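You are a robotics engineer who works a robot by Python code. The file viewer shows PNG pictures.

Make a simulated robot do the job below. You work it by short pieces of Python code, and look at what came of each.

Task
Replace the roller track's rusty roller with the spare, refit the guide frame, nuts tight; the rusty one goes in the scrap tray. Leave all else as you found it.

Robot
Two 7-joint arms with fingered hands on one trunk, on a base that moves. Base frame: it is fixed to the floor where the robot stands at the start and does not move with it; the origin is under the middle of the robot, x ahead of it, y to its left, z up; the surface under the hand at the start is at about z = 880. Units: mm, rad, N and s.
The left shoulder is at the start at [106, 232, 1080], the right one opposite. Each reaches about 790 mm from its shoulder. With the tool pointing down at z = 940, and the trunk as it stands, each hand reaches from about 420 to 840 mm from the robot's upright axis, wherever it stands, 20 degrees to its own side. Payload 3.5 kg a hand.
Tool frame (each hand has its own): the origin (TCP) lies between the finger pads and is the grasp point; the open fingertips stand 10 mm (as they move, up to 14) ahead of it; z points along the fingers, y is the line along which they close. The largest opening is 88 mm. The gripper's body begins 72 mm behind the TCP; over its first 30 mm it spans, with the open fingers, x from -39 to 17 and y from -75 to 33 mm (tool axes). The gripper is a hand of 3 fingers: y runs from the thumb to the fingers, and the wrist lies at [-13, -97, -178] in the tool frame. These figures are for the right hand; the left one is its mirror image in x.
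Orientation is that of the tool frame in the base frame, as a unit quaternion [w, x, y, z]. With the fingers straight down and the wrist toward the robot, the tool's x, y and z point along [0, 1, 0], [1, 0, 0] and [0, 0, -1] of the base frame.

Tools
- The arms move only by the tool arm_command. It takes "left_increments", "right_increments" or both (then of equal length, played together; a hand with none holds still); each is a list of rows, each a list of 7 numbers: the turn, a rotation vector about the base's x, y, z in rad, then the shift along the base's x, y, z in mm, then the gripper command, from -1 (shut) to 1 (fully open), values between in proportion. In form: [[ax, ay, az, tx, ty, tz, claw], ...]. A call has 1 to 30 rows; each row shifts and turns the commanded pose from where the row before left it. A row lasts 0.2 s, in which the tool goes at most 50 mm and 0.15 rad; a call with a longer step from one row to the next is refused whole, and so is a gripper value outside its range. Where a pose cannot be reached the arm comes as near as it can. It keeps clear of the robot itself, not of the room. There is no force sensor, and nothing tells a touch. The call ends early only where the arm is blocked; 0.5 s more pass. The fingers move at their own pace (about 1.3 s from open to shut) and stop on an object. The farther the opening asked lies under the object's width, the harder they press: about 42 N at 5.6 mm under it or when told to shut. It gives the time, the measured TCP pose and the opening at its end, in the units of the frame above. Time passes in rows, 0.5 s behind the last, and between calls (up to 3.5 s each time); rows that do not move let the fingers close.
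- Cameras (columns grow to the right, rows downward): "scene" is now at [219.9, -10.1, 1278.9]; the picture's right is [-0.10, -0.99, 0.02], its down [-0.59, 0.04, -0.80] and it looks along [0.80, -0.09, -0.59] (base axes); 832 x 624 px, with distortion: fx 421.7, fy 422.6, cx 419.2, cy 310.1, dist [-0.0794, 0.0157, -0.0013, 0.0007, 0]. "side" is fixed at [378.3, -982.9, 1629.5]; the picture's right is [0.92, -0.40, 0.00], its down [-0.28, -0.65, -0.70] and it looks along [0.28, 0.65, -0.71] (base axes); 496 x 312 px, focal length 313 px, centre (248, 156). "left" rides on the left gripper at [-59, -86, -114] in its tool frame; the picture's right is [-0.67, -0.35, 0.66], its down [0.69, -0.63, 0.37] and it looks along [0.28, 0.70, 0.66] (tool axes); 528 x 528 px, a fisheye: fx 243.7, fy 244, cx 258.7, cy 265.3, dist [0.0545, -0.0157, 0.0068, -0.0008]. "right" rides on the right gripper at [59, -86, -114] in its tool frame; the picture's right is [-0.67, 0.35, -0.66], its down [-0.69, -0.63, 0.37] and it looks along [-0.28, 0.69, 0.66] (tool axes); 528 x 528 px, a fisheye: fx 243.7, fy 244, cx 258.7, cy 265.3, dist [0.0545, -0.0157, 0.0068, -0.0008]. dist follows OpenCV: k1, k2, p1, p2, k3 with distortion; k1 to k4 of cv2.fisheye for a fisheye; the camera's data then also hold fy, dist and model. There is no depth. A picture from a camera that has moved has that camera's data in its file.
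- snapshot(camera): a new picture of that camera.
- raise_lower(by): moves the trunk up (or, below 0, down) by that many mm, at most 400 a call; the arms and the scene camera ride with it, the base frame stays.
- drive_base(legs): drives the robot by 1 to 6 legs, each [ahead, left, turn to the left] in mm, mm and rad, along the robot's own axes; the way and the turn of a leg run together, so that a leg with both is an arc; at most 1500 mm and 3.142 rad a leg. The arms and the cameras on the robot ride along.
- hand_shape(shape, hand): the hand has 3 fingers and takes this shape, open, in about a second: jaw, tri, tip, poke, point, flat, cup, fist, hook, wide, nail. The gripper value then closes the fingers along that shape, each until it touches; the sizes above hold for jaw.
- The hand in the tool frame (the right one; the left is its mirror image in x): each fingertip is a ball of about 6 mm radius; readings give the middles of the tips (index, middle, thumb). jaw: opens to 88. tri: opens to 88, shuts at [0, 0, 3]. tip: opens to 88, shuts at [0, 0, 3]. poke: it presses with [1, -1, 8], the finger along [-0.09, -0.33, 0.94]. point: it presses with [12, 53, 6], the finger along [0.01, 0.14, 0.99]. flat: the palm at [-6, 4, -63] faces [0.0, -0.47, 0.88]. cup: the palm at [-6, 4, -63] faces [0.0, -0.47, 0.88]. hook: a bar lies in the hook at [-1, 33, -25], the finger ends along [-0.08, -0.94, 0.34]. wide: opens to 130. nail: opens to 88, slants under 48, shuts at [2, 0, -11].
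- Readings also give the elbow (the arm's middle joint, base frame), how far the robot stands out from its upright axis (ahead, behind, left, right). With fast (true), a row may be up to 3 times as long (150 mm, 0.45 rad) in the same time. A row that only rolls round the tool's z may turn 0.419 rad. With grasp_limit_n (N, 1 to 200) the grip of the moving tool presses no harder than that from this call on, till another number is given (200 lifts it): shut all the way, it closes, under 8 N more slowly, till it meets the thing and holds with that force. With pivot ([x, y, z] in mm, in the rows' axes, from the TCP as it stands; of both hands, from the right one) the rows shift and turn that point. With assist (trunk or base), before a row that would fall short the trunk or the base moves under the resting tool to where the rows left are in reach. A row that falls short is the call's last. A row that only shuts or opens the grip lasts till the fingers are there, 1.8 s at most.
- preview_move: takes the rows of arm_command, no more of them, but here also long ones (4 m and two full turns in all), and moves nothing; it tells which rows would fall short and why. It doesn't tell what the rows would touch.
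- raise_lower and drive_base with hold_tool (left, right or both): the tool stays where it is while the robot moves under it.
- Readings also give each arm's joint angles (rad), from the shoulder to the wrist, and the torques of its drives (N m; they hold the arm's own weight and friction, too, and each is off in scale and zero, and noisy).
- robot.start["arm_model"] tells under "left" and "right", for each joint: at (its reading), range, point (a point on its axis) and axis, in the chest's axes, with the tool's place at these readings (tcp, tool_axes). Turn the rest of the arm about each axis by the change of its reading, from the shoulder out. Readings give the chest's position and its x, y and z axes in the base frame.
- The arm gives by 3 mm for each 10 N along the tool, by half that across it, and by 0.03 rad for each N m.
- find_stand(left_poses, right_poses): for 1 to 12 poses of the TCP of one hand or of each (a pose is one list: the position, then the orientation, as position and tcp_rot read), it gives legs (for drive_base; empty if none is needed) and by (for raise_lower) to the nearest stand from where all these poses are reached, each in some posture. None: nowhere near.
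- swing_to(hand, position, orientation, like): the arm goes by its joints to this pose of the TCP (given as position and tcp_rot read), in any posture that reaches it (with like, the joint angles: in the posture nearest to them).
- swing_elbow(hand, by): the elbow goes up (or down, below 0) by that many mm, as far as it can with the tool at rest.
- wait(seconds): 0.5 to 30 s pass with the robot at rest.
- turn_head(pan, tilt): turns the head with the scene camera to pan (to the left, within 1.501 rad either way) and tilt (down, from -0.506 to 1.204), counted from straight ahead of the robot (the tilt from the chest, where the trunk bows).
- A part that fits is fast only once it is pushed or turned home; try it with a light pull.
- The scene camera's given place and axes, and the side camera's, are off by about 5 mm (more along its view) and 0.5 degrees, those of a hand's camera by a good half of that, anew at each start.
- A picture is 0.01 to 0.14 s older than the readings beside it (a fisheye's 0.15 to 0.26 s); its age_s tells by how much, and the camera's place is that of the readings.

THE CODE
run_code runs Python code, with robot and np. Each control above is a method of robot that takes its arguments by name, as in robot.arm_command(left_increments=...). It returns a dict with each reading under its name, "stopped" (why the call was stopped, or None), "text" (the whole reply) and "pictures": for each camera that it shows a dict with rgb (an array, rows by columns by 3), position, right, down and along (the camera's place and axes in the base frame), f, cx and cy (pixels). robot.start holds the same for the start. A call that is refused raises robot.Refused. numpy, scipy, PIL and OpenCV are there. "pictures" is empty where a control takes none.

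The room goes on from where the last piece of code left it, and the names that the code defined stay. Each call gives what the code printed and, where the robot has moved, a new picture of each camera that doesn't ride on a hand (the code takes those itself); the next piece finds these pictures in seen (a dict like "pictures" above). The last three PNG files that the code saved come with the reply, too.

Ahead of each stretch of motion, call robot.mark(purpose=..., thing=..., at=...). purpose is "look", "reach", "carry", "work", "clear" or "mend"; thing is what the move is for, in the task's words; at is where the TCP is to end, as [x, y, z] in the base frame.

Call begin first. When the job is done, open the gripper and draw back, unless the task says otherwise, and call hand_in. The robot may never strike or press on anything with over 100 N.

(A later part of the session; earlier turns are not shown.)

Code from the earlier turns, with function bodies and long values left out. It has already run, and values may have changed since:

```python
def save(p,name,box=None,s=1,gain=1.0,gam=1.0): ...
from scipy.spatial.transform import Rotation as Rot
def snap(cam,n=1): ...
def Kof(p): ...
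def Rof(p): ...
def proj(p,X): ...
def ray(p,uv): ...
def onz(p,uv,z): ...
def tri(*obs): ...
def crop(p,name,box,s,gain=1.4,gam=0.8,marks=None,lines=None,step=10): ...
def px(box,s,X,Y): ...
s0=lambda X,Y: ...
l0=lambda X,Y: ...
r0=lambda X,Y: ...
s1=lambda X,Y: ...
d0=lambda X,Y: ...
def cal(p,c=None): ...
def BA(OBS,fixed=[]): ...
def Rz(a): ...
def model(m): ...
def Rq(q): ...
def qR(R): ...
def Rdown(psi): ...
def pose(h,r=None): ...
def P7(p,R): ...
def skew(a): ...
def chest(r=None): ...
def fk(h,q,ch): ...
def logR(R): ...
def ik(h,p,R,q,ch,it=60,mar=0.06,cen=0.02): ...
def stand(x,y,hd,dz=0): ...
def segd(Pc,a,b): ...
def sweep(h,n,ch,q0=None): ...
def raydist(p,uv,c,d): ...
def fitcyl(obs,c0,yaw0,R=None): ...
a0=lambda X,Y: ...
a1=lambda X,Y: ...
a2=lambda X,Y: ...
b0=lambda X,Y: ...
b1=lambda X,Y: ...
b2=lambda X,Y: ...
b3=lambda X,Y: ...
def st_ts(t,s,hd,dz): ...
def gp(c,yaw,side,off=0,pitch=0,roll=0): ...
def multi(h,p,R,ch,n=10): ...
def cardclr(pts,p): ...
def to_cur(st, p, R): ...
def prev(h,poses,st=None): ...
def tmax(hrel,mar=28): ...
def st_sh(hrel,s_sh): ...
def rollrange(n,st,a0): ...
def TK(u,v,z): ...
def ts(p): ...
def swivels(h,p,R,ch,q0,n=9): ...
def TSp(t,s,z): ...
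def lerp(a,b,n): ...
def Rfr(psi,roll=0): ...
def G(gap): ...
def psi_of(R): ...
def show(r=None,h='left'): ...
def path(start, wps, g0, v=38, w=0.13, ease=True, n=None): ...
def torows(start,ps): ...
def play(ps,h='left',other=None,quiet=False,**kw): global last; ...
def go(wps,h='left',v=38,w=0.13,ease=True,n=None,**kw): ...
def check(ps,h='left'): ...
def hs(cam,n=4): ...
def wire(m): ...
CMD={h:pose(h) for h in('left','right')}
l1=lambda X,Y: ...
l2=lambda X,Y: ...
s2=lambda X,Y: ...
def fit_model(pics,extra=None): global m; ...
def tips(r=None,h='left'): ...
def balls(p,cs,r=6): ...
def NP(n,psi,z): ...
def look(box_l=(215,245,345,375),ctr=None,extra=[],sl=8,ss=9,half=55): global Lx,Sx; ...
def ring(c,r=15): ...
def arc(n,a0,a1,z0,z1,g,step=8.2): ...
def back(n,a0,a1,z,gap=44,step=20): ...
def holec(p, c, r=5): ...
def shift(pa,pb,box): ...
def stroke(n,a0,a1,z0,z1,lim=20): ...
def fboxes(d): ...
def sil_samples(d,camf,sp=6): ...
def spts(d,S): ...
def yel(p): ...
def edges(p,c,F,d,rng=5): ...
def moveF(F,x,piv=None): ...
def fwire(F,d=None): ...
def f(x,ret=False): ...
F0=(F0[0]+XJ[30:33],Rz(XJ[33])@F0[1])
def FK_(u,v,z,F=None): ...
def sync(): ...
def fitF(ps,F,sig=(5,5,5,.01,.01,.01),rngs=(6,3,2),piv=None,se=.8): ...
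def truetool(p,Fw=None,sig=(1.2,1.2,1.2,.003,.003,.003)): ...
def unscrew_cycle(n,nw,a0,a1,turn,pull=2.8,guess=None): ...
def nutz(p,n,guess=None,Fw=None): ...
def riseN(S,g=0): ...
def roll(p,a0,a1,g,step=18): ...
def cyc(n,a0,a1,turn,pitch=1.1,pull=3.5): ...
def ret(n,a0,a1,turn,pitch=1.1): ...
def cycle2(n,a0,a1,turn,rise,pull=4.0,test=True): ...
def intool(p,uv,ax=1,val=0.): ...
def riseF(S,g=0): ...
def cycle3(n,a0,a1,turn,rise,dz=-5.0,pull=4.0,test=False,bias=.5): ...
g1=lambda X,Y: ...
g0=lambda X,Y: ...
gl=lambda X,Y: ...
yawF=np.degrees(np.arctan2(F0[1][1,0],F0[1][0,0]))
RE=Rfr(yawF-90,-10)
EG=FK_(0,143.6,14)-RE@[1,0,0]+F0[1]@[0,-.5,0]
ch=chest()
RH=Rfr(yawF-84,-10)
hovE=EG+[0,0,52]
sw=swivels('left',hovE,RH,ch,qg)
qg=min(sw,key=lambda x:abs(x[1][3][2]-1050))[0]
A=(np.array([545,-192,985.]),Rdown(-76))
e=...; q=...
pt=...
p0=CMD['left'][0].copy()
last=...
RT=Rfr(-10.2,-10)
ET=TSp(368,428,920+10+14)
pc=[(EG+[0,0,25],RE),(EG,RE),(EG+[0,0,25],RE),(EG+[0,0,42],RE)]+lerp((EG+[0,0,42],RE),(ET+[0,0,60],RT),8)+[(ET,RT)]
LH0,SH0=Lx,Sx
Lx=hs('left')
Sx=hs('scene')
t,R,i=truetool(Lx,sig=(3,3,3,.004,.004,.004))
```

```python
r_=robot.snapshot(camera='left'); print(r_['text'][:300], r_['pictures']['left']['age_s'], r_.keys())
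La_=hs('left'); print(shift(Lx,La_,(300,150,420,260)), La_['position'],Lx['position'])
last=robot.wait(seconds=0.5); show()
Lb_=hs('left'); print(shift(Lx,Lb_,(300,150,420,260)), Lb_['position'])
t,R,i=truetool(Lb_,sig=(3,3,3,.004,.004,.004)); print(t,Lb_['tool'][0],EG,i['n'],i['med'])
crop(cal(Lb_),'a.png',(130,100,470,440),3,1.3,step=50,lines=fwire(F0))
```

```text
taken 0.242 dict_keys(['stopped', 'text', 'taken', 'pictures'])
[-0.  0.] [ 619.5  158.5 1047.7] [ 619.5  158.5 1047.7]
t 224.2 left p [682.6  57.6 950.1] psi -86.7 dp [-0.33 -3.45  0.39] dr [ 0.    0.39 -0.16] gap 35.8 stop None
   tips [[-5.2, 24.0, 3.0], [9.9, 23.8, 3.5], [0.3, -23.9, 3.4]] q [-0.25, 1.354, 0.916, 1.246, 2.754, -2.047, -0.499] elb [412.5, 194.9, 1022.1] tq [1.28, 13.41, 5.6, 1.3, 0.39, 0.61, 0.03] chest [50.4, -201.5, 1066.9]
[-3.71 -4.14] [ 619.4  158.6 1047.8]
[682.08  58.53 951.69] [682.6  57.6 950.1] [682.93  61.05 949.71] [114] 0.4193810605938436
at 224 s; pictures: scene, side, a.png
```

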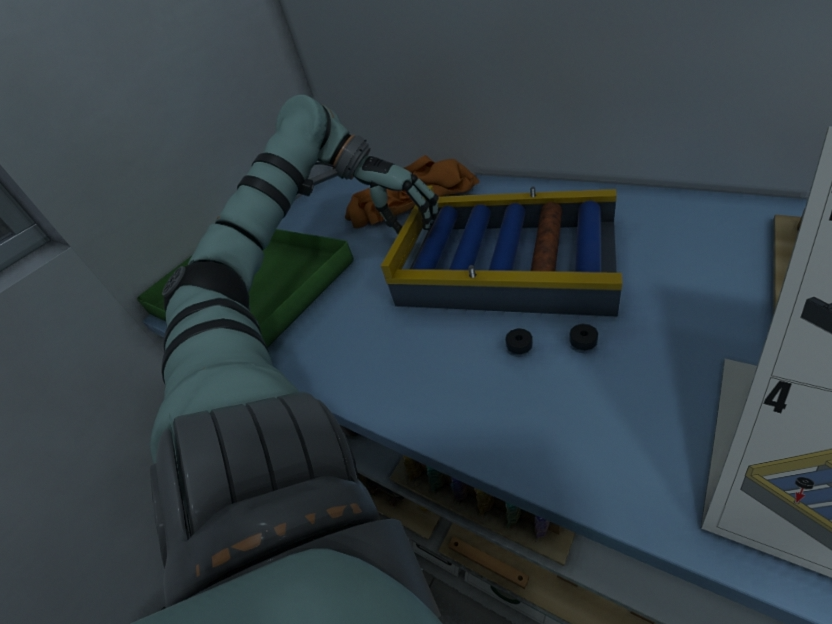

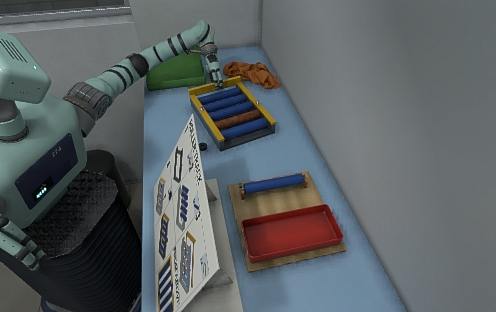

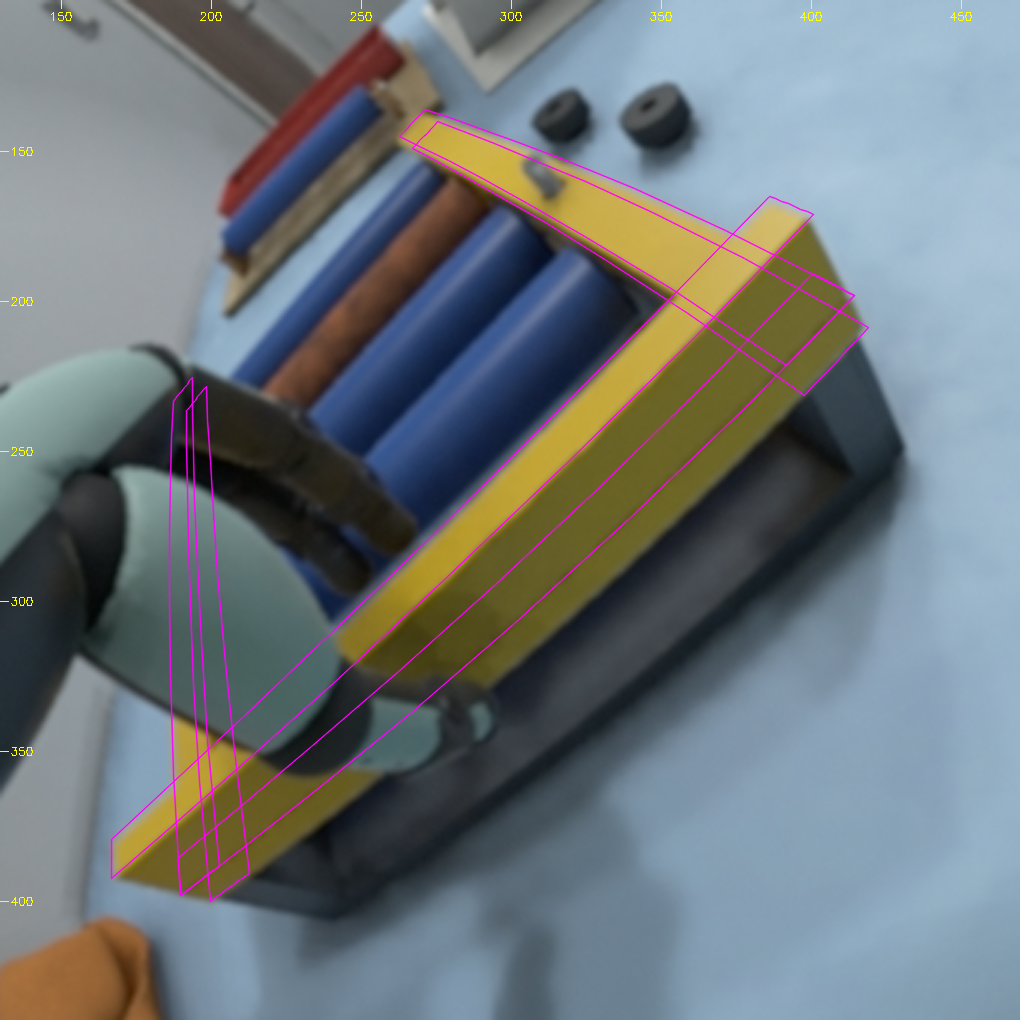

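```python
def fboxes(d):
    W,L=d['W'],d['L']
    return [((-W,-L,-d['th']),(-W+d['rw'],L,0)),((W-d['rw'],-L,-d['th']),(W,L,0)),((-W,L-d['et'],-d['th']),(W,L,d['eh']))]
LE0=Lb_
t,R,i=truetool(LE0,sig=(3,3,3,.004,.004,.004)); print(t,i['n'],i['med'])
def settle():
    global last
    last=robot.wait(seconds=0.5)
CMD['left']=((t+pose('left')[0])/2,RE)
RE=Rfr(yawF-90,-13); EG=FK_(0,143.6,13)-RE@[1,0,0]+F0[1]@[0,.3,0]
print([(F0[1].T@(EG+RE@v-F0[0])).round(1) for v in([-5,10,3.5],[9,10,3],[0,-11,2.5])])
RT=Rfr(-10.2,-13); ET=TSp(368,428,920+10+13)
print(prev('left',[(EG,RE),(EG+[0,0,25],RE),(EG+[0,0,45],RE)]+lerp((EG+[0,0,45],RE),(ET+[0,0,60],RT),8)+[(ET,RT)]))
robot.mark(purpose='reach',thing="guide frame's end stop",at=[float(x) for x in EG])
play([(EG,RE,G(36)),(EG,RE,-1.0),(EG,RE,-1.0)],grasp_limit_n=200)
LE1=hs('left'); SE1=hs('scene')
def inhand(p,Fg,sig=(4,4,4,.02,.02,.02),rngs=(6,3,2)):
    F,i=fitF([p],Fg,sig=sig,piv=p['tool'][0],rngs=rngs); t,R=p['tool']; return (R.T@(F[0]-t),R.T@F[1]),F,i
H1,F_,i=inhand(LE1,F0); print(H1[0],i['x'][:3],i['x'][3:]*57.3,i['n'],i['med'])
F_,i=fitF([SE1],F0,sig=(3,3,3,.02,.02,.02)); print(i['x'][:3],i['x'][3:]*57.3)
crop(cal(LE1),'a.png',(130,100,470,440),3,1.3,step=50,lines=fwire(F0))
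crop(cal(SE1),'b.png',(340,160,640,330),4,2.0,step=20)
```

```text
[682.12  58.67 951.64] [147] 0.2713743083768342
[array([ -6. , 133.4,  11.8]), array([  8. , 133.5,  12.3]), array([ -1. , 154.1,   8.1])]
([], '')
t 226.5 left p [683.9  61.7 944.6] psi -86.7 dp [ 1.01 -0.15 -4.11] dr [ 0.01  0.04 -0.  ] gap 6.6 stop None
   tips [[-5.3, 10.2, 3.2], [9.7, 10.0, 3.5], [-0.2, -7.6, 0.6]] q [-0.232, 1.332, 0.918, 1.215, 2.78, -2.056, -0.529] elb [411.3, 196.3, 1015.3] tq [1.74, 13.71, 5.87, 1.64, 0.71, 0.88, 0.04] chest [50.6, -201.4, 1066.8]
[  1.36 140.59  41.29] [ 0.34 -2.5  -0.94] [-0.47 -0.1   0.46] [144] 0.19823246335985825
[ 0.5  -0.72 -0.2 ] [ 0.11 -0.05  0.39]
at 227 s; pictures: scene, side, a.png, b.png
```

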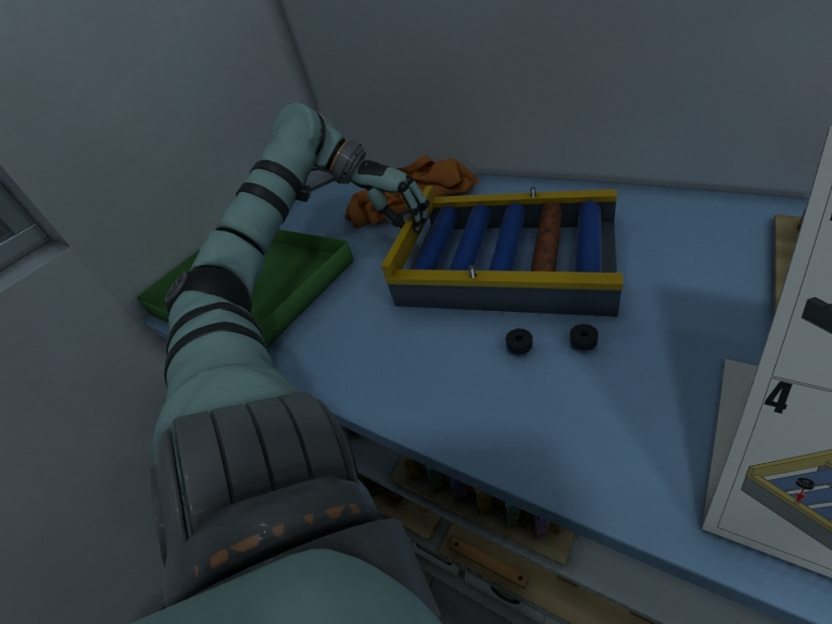

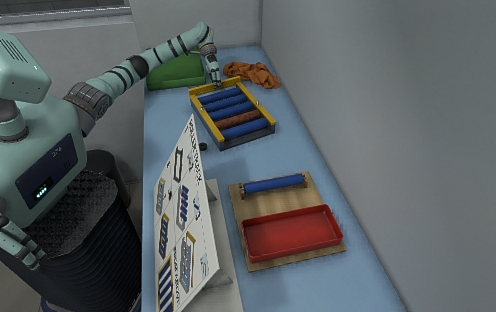

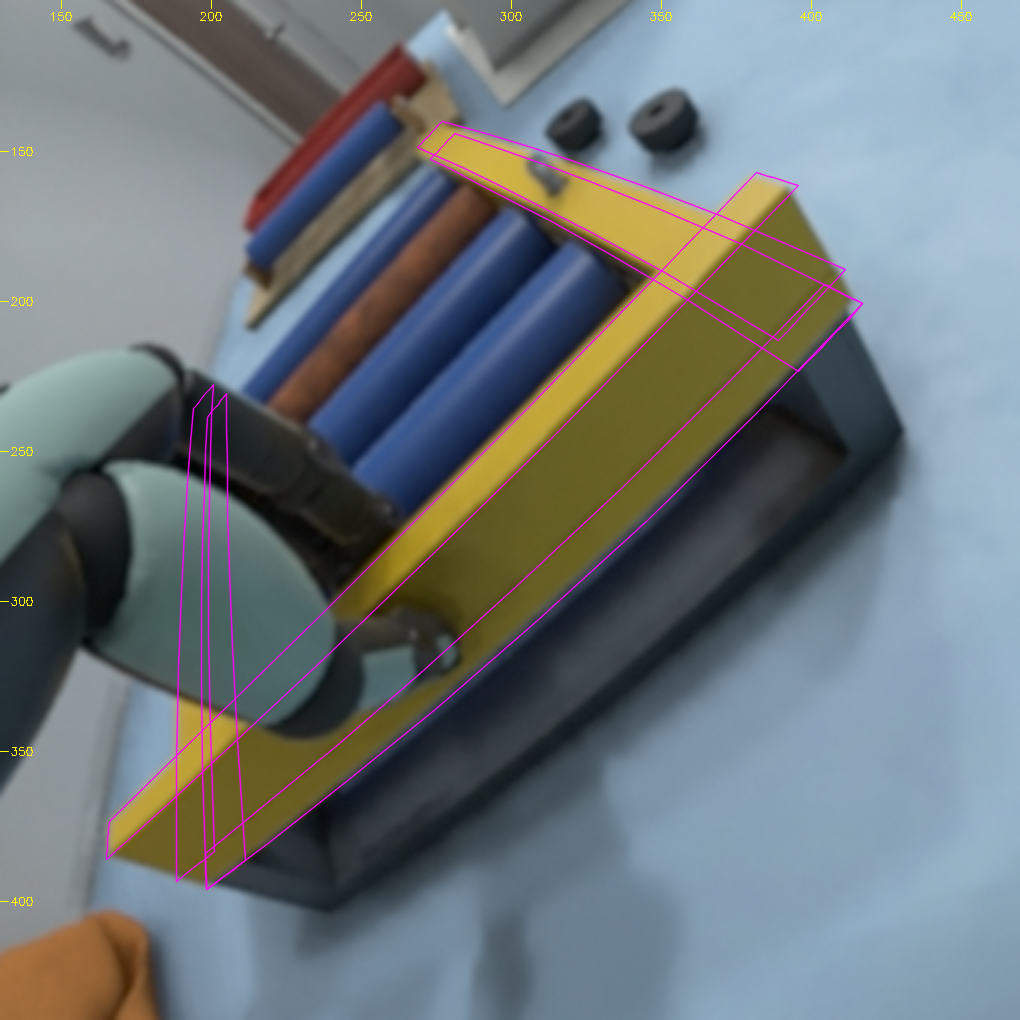

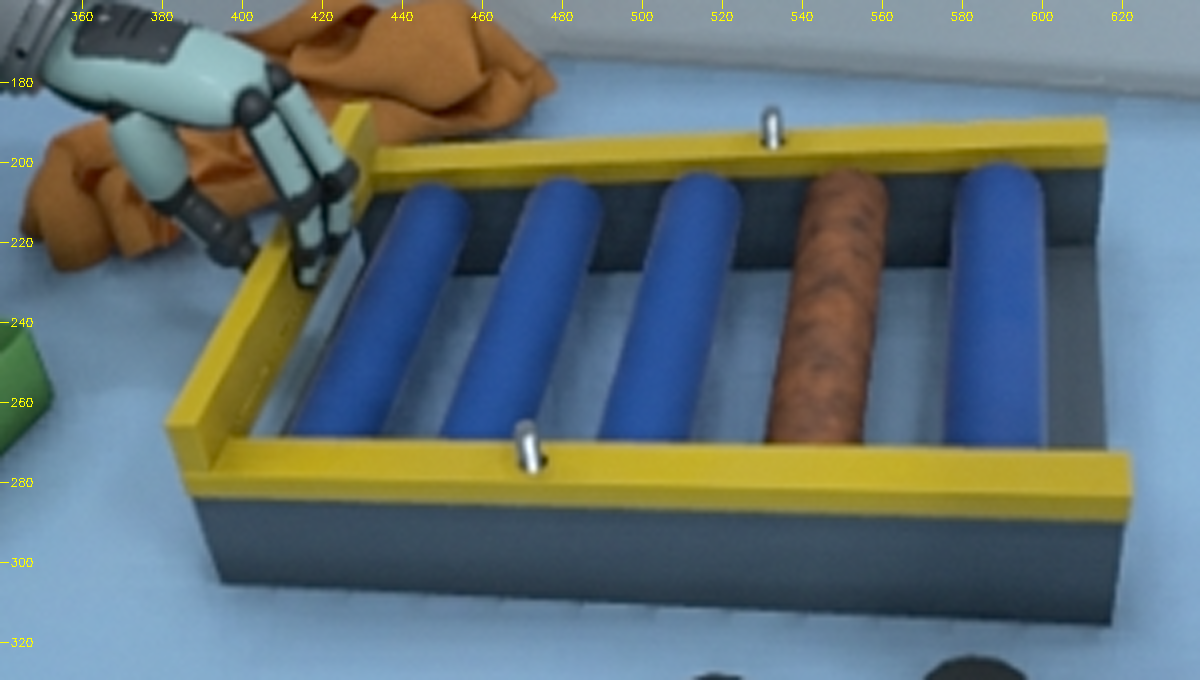

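```python
robot.mark(purpose='carry',thing='guide frame',at=[float(x) for x in ET])
play([(EG+[0,0,d],RE,-1.0) for d in(2,6,10,10)])
def held(Fg=None,draw=True,sbox=(340,150,640,330),ss=4):
    global Lx,Sx,Hc
    Lx=hs('left'); Sx=hs('scene'); t,R=pose('left')
    Fg=Fg or (t+R@Hc[0],R@Hc[1])
    Hc,Fh,i=inhand(Lx,Fg,sig=(4,4,4,.05,.03,.03),rngs=(10,6,3,2))
    dH=Rot.from_matrix(H1[1].T@Hc[1]).as_rotvec()*57.3
    print('in hand: turn vs first grip',dH,'grip pt',Hc[1].T@-Hc[0],i['n'],round(i['med'],2))
    Fs,i=fitF([Sx],Fh,sig=(4,4,4,.02,.02,.02),rngs=(6,3,2))
    for nm,F in(('hand ',Fh),('scene',Fs)):
        print(nm,'rel track: centre',F0[1].T@(F[0]-F0[0]),'rot',Rot.from_matrix(F0[1].T@F[1]).as_rotvec()*57.3)
    if draw:
        crop(cal(Lx),'a.png',(130,100,470,440),3,1.3,step=50,lines=fwire(Fh)); crop(cal(Sx),'b.png',sbox,ss,2.0,step=20)
    return Fh,Fs
Hc=H1; Fh,Fs=held()
```

```text
t 227.5 left p [684.4  62.2 957. ] psi -86.9 dp [ 1.51  0.35 -1.71] dr [ 0.13 -0.1  -0.22] gap 6.3 stop None
   tips [[-5.3, 10.2, 3.2], [10.5, 10.3, 3.3], [-0.2, -7.6, 0.6]] q [-0.248, 1.354, 0.937, 1.21, 2.803, -2.07, -0.51] elb [411.3, 197.0, 1022.7] tq [1.11, 13.73, 6.75, 2.06, 0.81, 1.08, 0.13] chest [50.7, -201.5, 1066.8]
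in hand: turn vs first grip [1.61 0.17 0.3 ] grip pt [ -1.91 145.96  10.93] [144] 0.26
hand  rel track: centre [ 3.84 -1.5   7.18] rot [ 1.25 -0.04  0.55]
scene rel track: centre [ 1.82 -0.44  5.23] rot [ 2.22 -0.03  0.27]
at 227 s; pictures: scene, side, a.png, b.png
```

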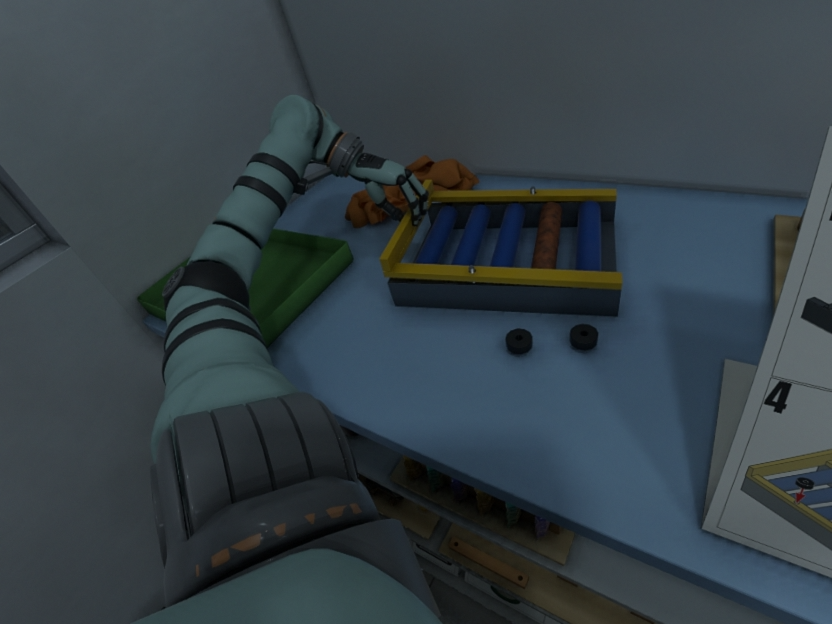

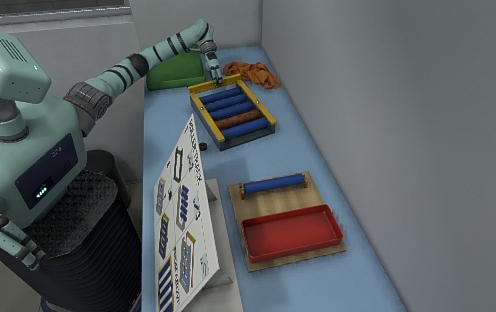

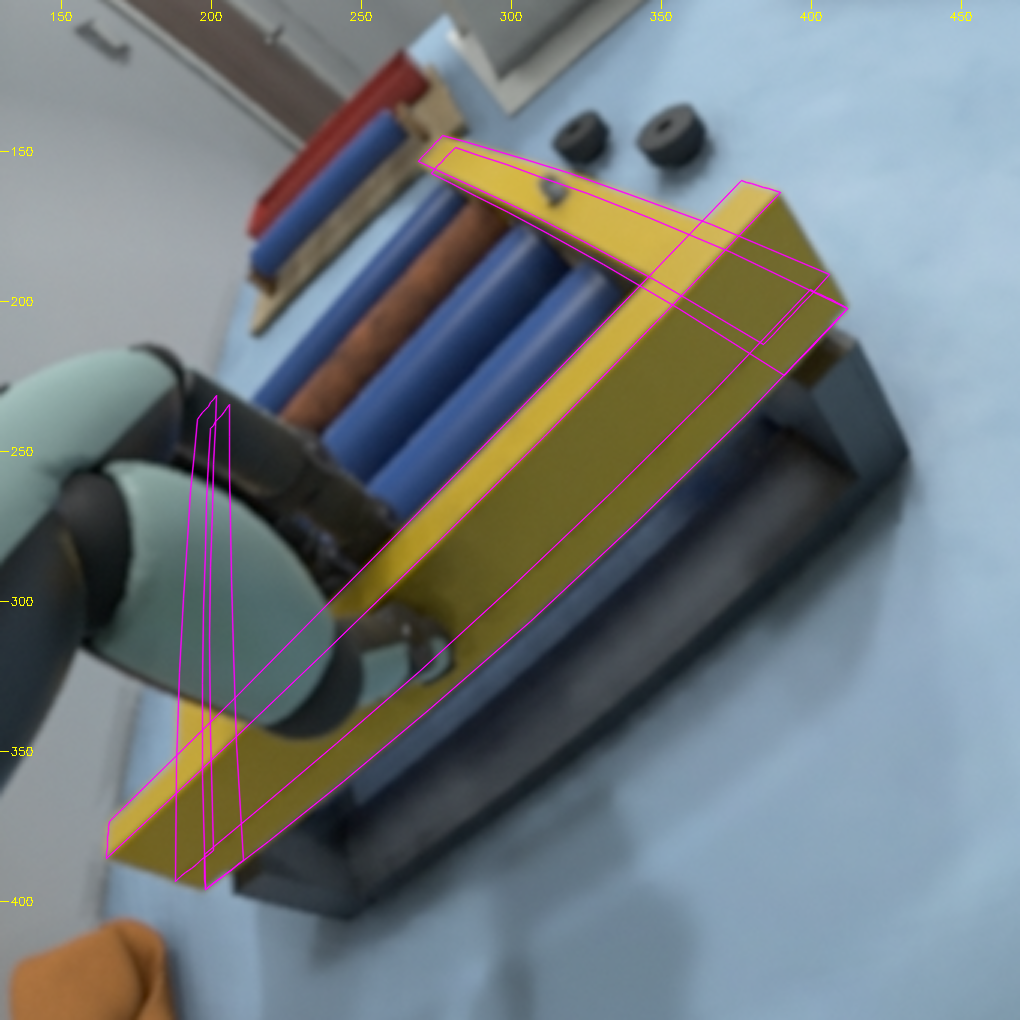

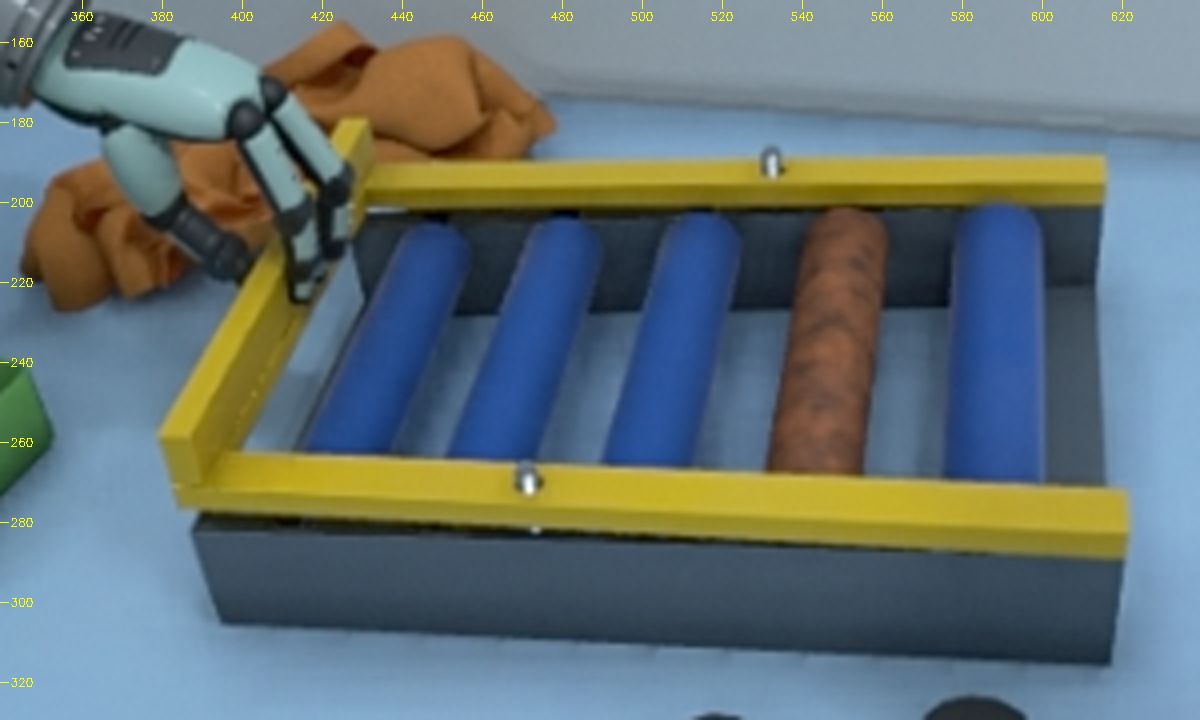

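```python
play([(EG+[-.3,0,d],Rfr(yawF-90,r_),-1.0) for d,r_ in((12,-14.5),(14,-16),(16,-17),(16,-17))])
Fh,Fs=held()
```

```text
t 228.3 left p [683.1  63.  962.9] psi -86.5 dp [ 0.51  1.15 -1.81] dr [0.08 0.28 0.09] gap 6.3 stop None
   tips [[-5.3, 10.2, 3.2], [11.2, 10.4, 2.8], [-0.4, -7.3, 1.9]] q [-0.241, 1.34, 0.951, 1.185, 2.854, -2.079, -0.511] elb [413.4, 195.6, 1017.8] tq [2.37, 13.33, 6.08, 1.41, 0.97, 1.25, 0.06] chest [50.8, -201.3, 1066.8]
in hand: turn vs first grip [ 5.77 -0.62 -0.11] grip pt [ -2.14 146.72  10.76] [145] 0.24
hand  rel track: centre [ 2.69 -1.36 12.91] rot [ 1.38 -0.41  0.46]
scene rel track: centre [ 1.47 -0.35  9.67] rot [ 3.01 -0.34  0.53]
at 228 s; pictures: scene, side, a.png, b.png
```

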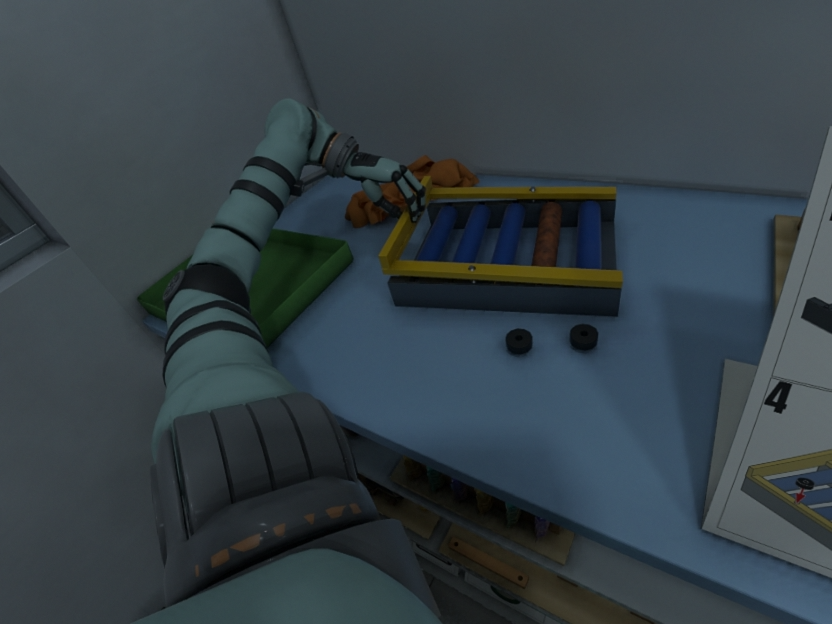

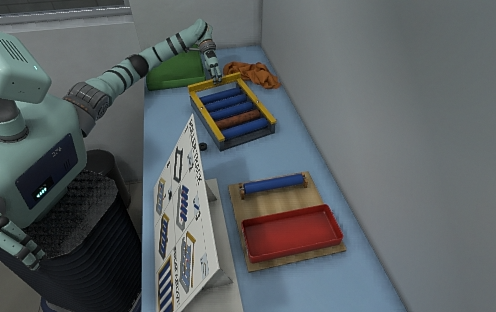

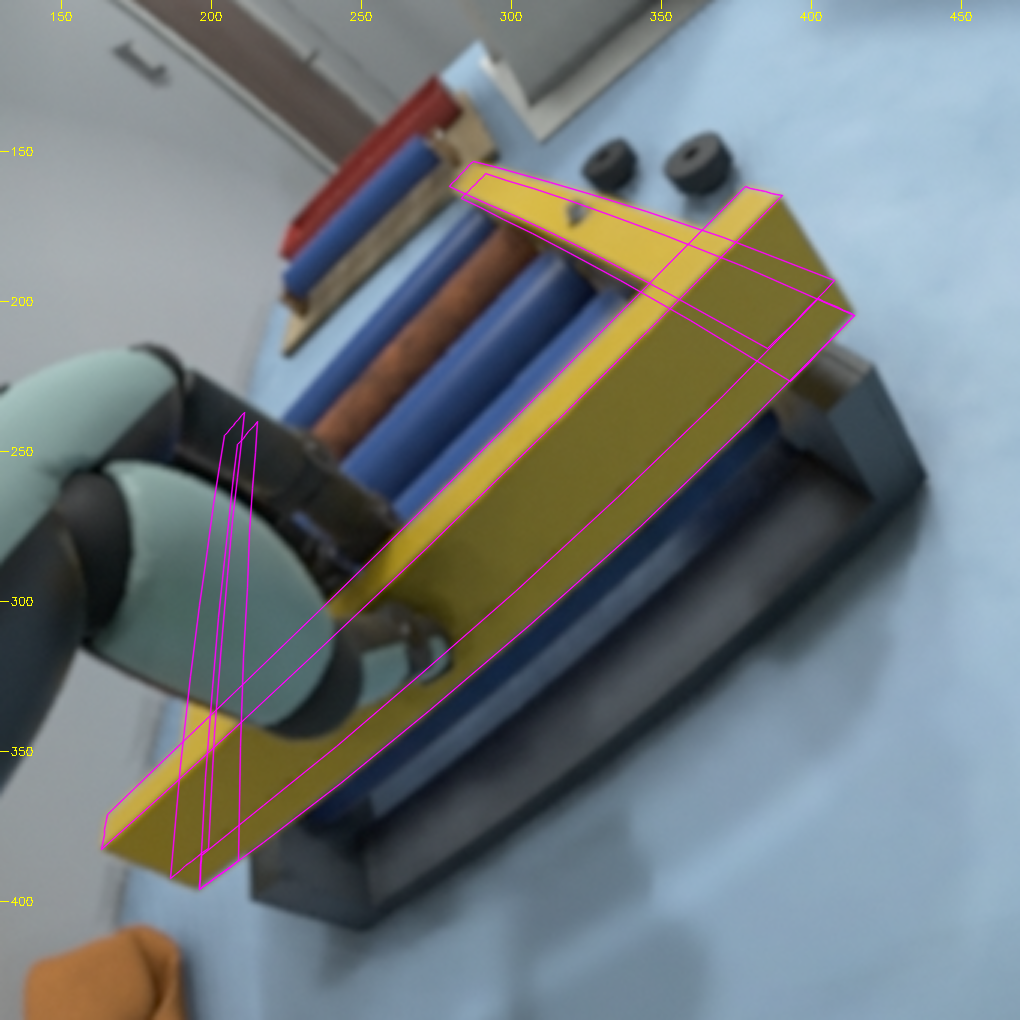

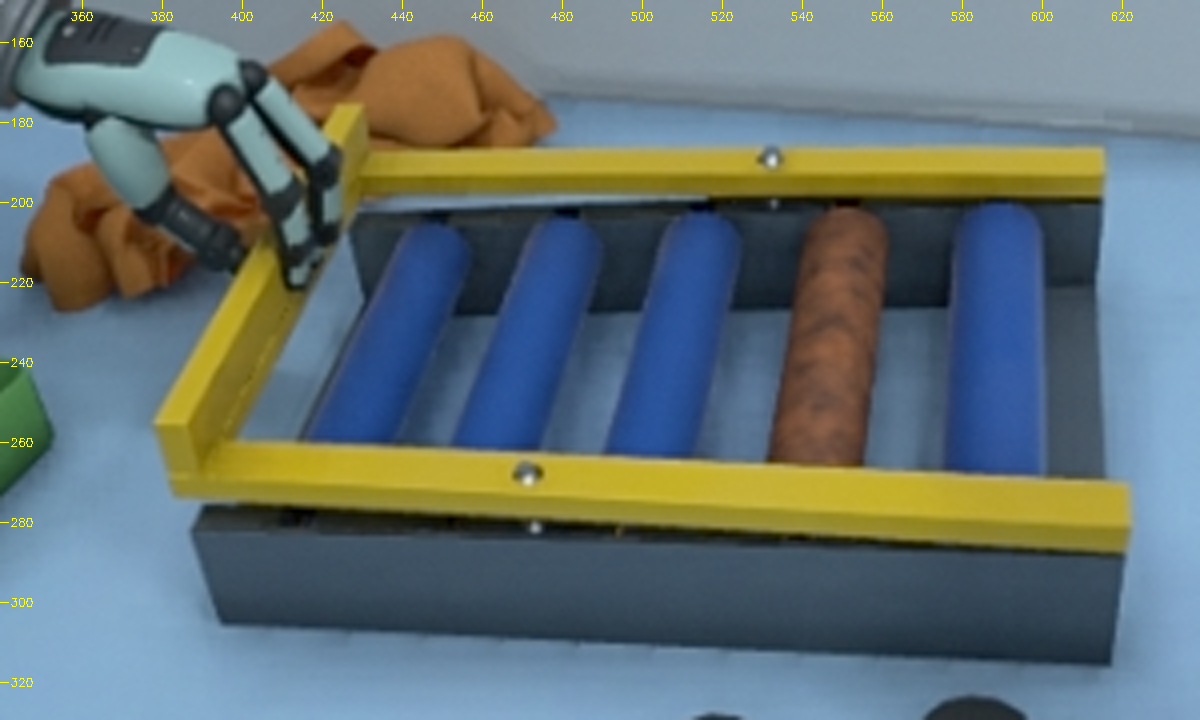

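```python
ps=[(EG+[-.5,0,d],Rfr(yawF-90,r_),-1.0) for d,r_ in((18,-18.5),(22,-19.5),(28,-20),(35,-20),(40,-20),(40,-20),(40,-20))]
print(check(ps))
RT=Rfr(-10.2,-20); R1=ps[-1][1]
print(prev('left',[x[:2] for x in ps]+lerp((EG+[0,0,40],R1),(ET+[0,0,70],RT),8)+[(ET,RT)]))
```

```text
None
([], '')
at 228 s; pictures: scene, side
```

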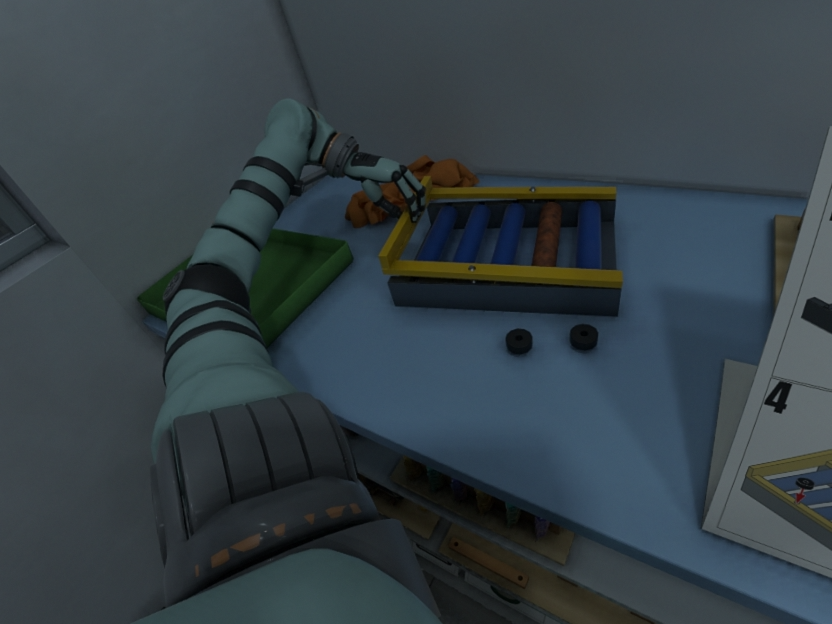

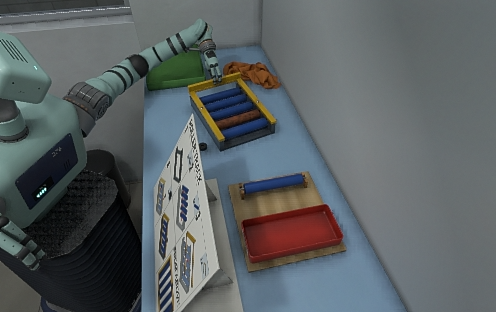

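```python
play(ps)
Fh,Fs=held()
LIFT=(CMD['left'],pose('left'),Lx,Sx,Fh,Fs)
```

```text
t 230.1 left p [682.7  62.7 985.4] psi -86.4 dp [ 0.31  0.85 -3.31] dr [0.06 0.05 0.26] gap 6.2 stop None
   tips [[-3.6, 9.3, 2.8], [11.0, 10.3, 3.8], [-1.0, -7.7, 1.1]] q [-0.059, 1.295, 1.026, 1.157, 2.859, -2.288, -0.302] elb [428.5, 182.1, 1001.4] tq [1.92, 14.32, 5.64, 3.42, 0.99, 1.47, 0.04] chest [50.3, -200.8, 1067.4]
in hand: turn vs first grip [ 6.2  -0.48  0.01] grip pt [ -1.61 146.63  10.83] [137] 0.28
hand  rel track: centre [ 2.5  -2.04 42.03] rot [-1.23 -0.49  0.76]
scene rel track: centre [ 5.01 -0.31 41.63] rot [-0.35  0.05  1.89]
at 230 s; pictures: scene, side, a.png, b.png
```

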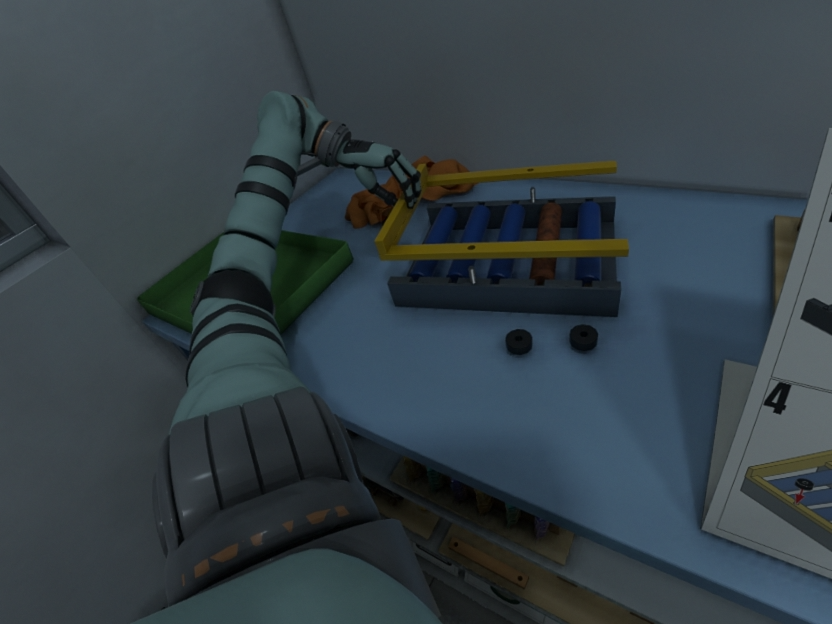

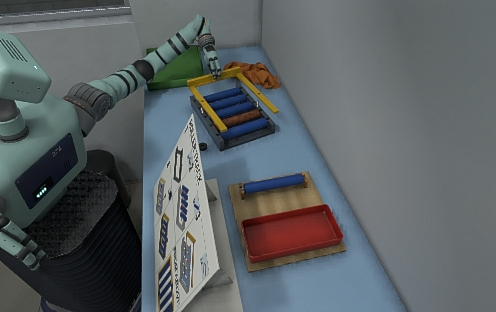

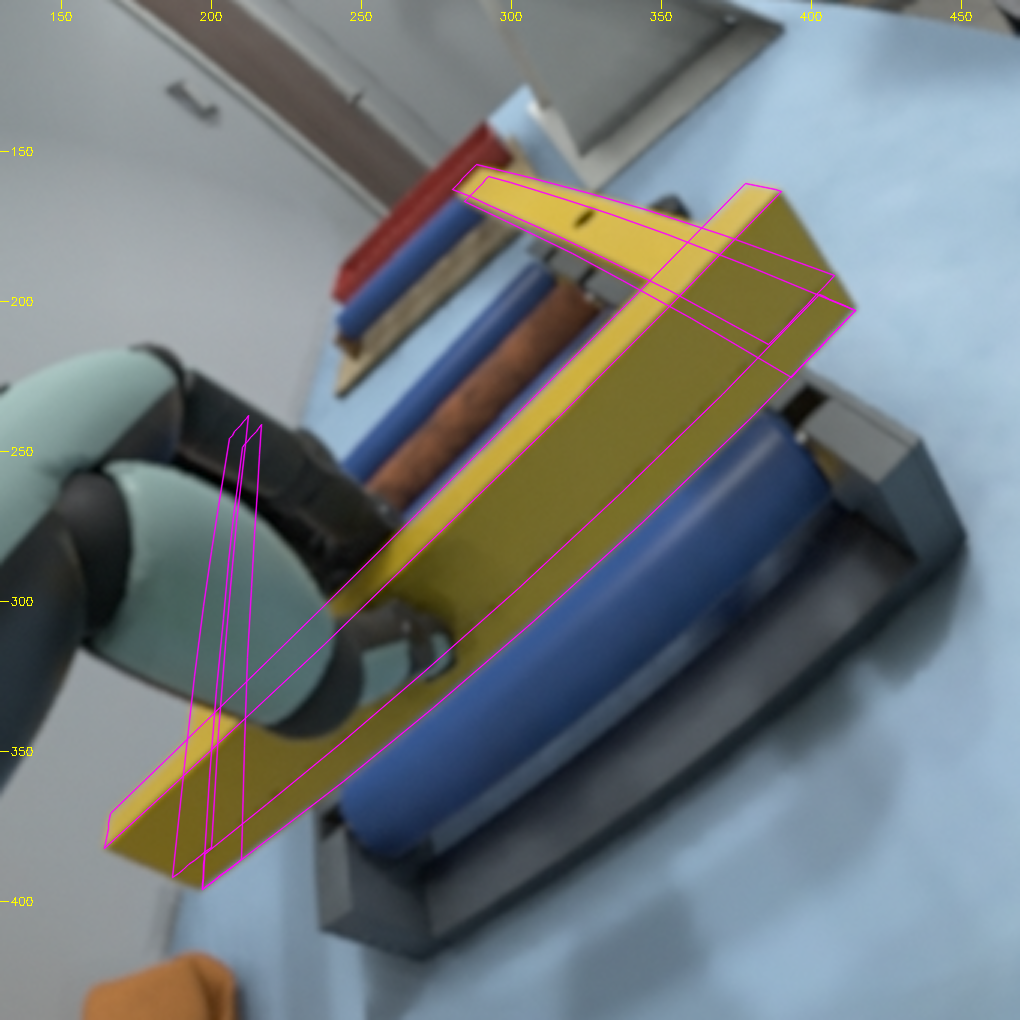

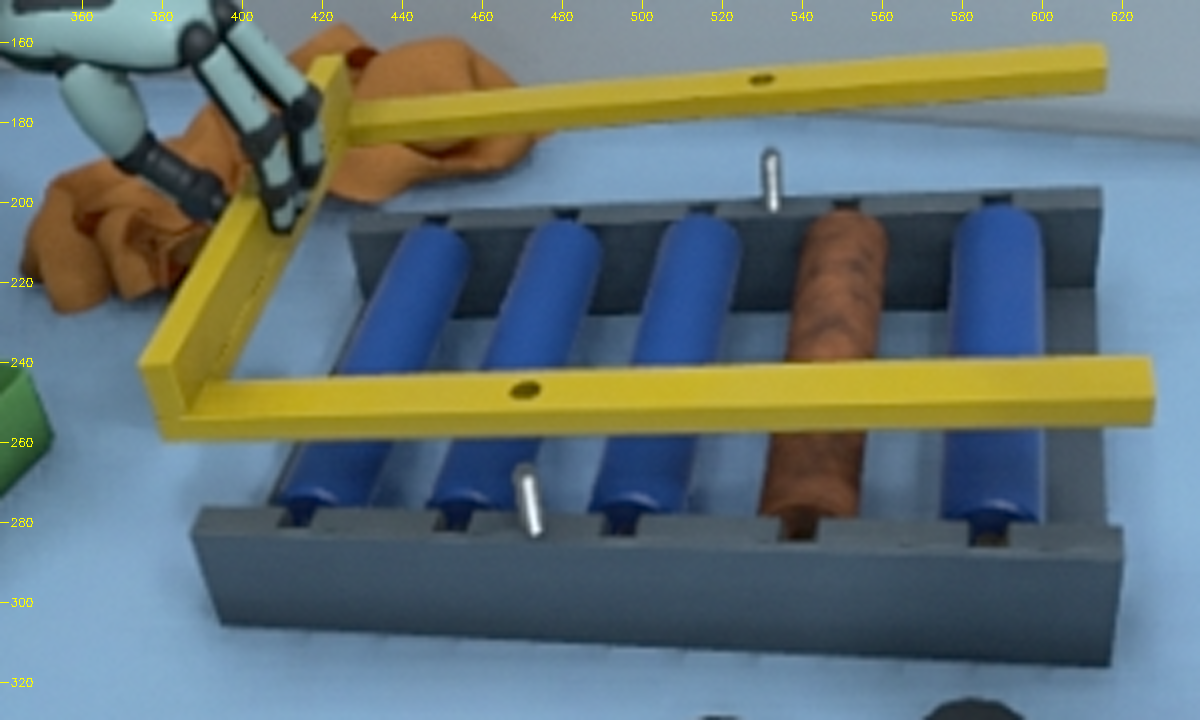

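```python
R1=CMD['left'][1]; RT=Rfr(-11.2,-20); ET=TSp(366,428,930+10.8+2.5)
p0=CMD['left'][0].copy()
wp=lerp((p0,R1),(ET+[0,0,62],RT),6)
wp=[(p_+[0,0,dz],R_,-1.0) for (p_,R_),dz in zip(wp,(6,8,8,6,3,0))]+[(ET+[0,0,30],RT,-1.0)]
ps=path(CMD['left'],wp,-1.0,v=22,w=.075)+[(ET+[0,0,d],RT,-1.0) for d in(20,14,12,12)]
print(len(ps),check(ps)); play(ps)
Fh,Fs=held(sbox=(100,170,400,400))
for F in(Fh,Fs): print([ts(FK_(u,v,-10,F)) for u in(-100,100) for v in(150,-150)])
crop(cal(Lx),'a.png',(0,0,528,528),2,1.3,step=50,lines=fwire(Fh))
```

```text
26 None
t 236.0 left p [438.6 356.2 952.2] psi -11.1 dp [ 2.59 -0.22 -3.1 ] dr [-0.39 -0.59  0.02] gap 1.1 stop None
   tips [[-3.5, -13.3, -5.8], [7.1, 10.5, 4.0], [21.0, 6.9, -7.8]] q [-0.525, 0.508, 2.028, 1.628, 2.281, -2.131, 0.024] elb [179.0, 209.2, 897.2] tq [-14.69, 9.1, 3.21, 3.55, -0.04, 0.03, -0.17] chest [49.4, -201.2, 1065.6]
in hand: turn vs first grip [ 6.4  -0.77  0.26] grip pt [ -1.98 146.63  11.05] [3] 0.25
hand  rel track: centre [-84.51 419.12   9.92] rot [-1.13 -1.6  76.26]
scene rel track: centre [-87.91 420.08   8.49] rot [-1.53 -1.98 76.27]
[array([366., 330., 930.]), array([665., 329., 939.]), array([366., 530., 932.]), array([666., 529., 941.])]
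[array([362., 331., 927.]), array([662., 330., 939.]), array([363., 531., 929.]), array([663., 530., 941.])]
at 236 s; pictures: scene, side, b.png, a.png
```

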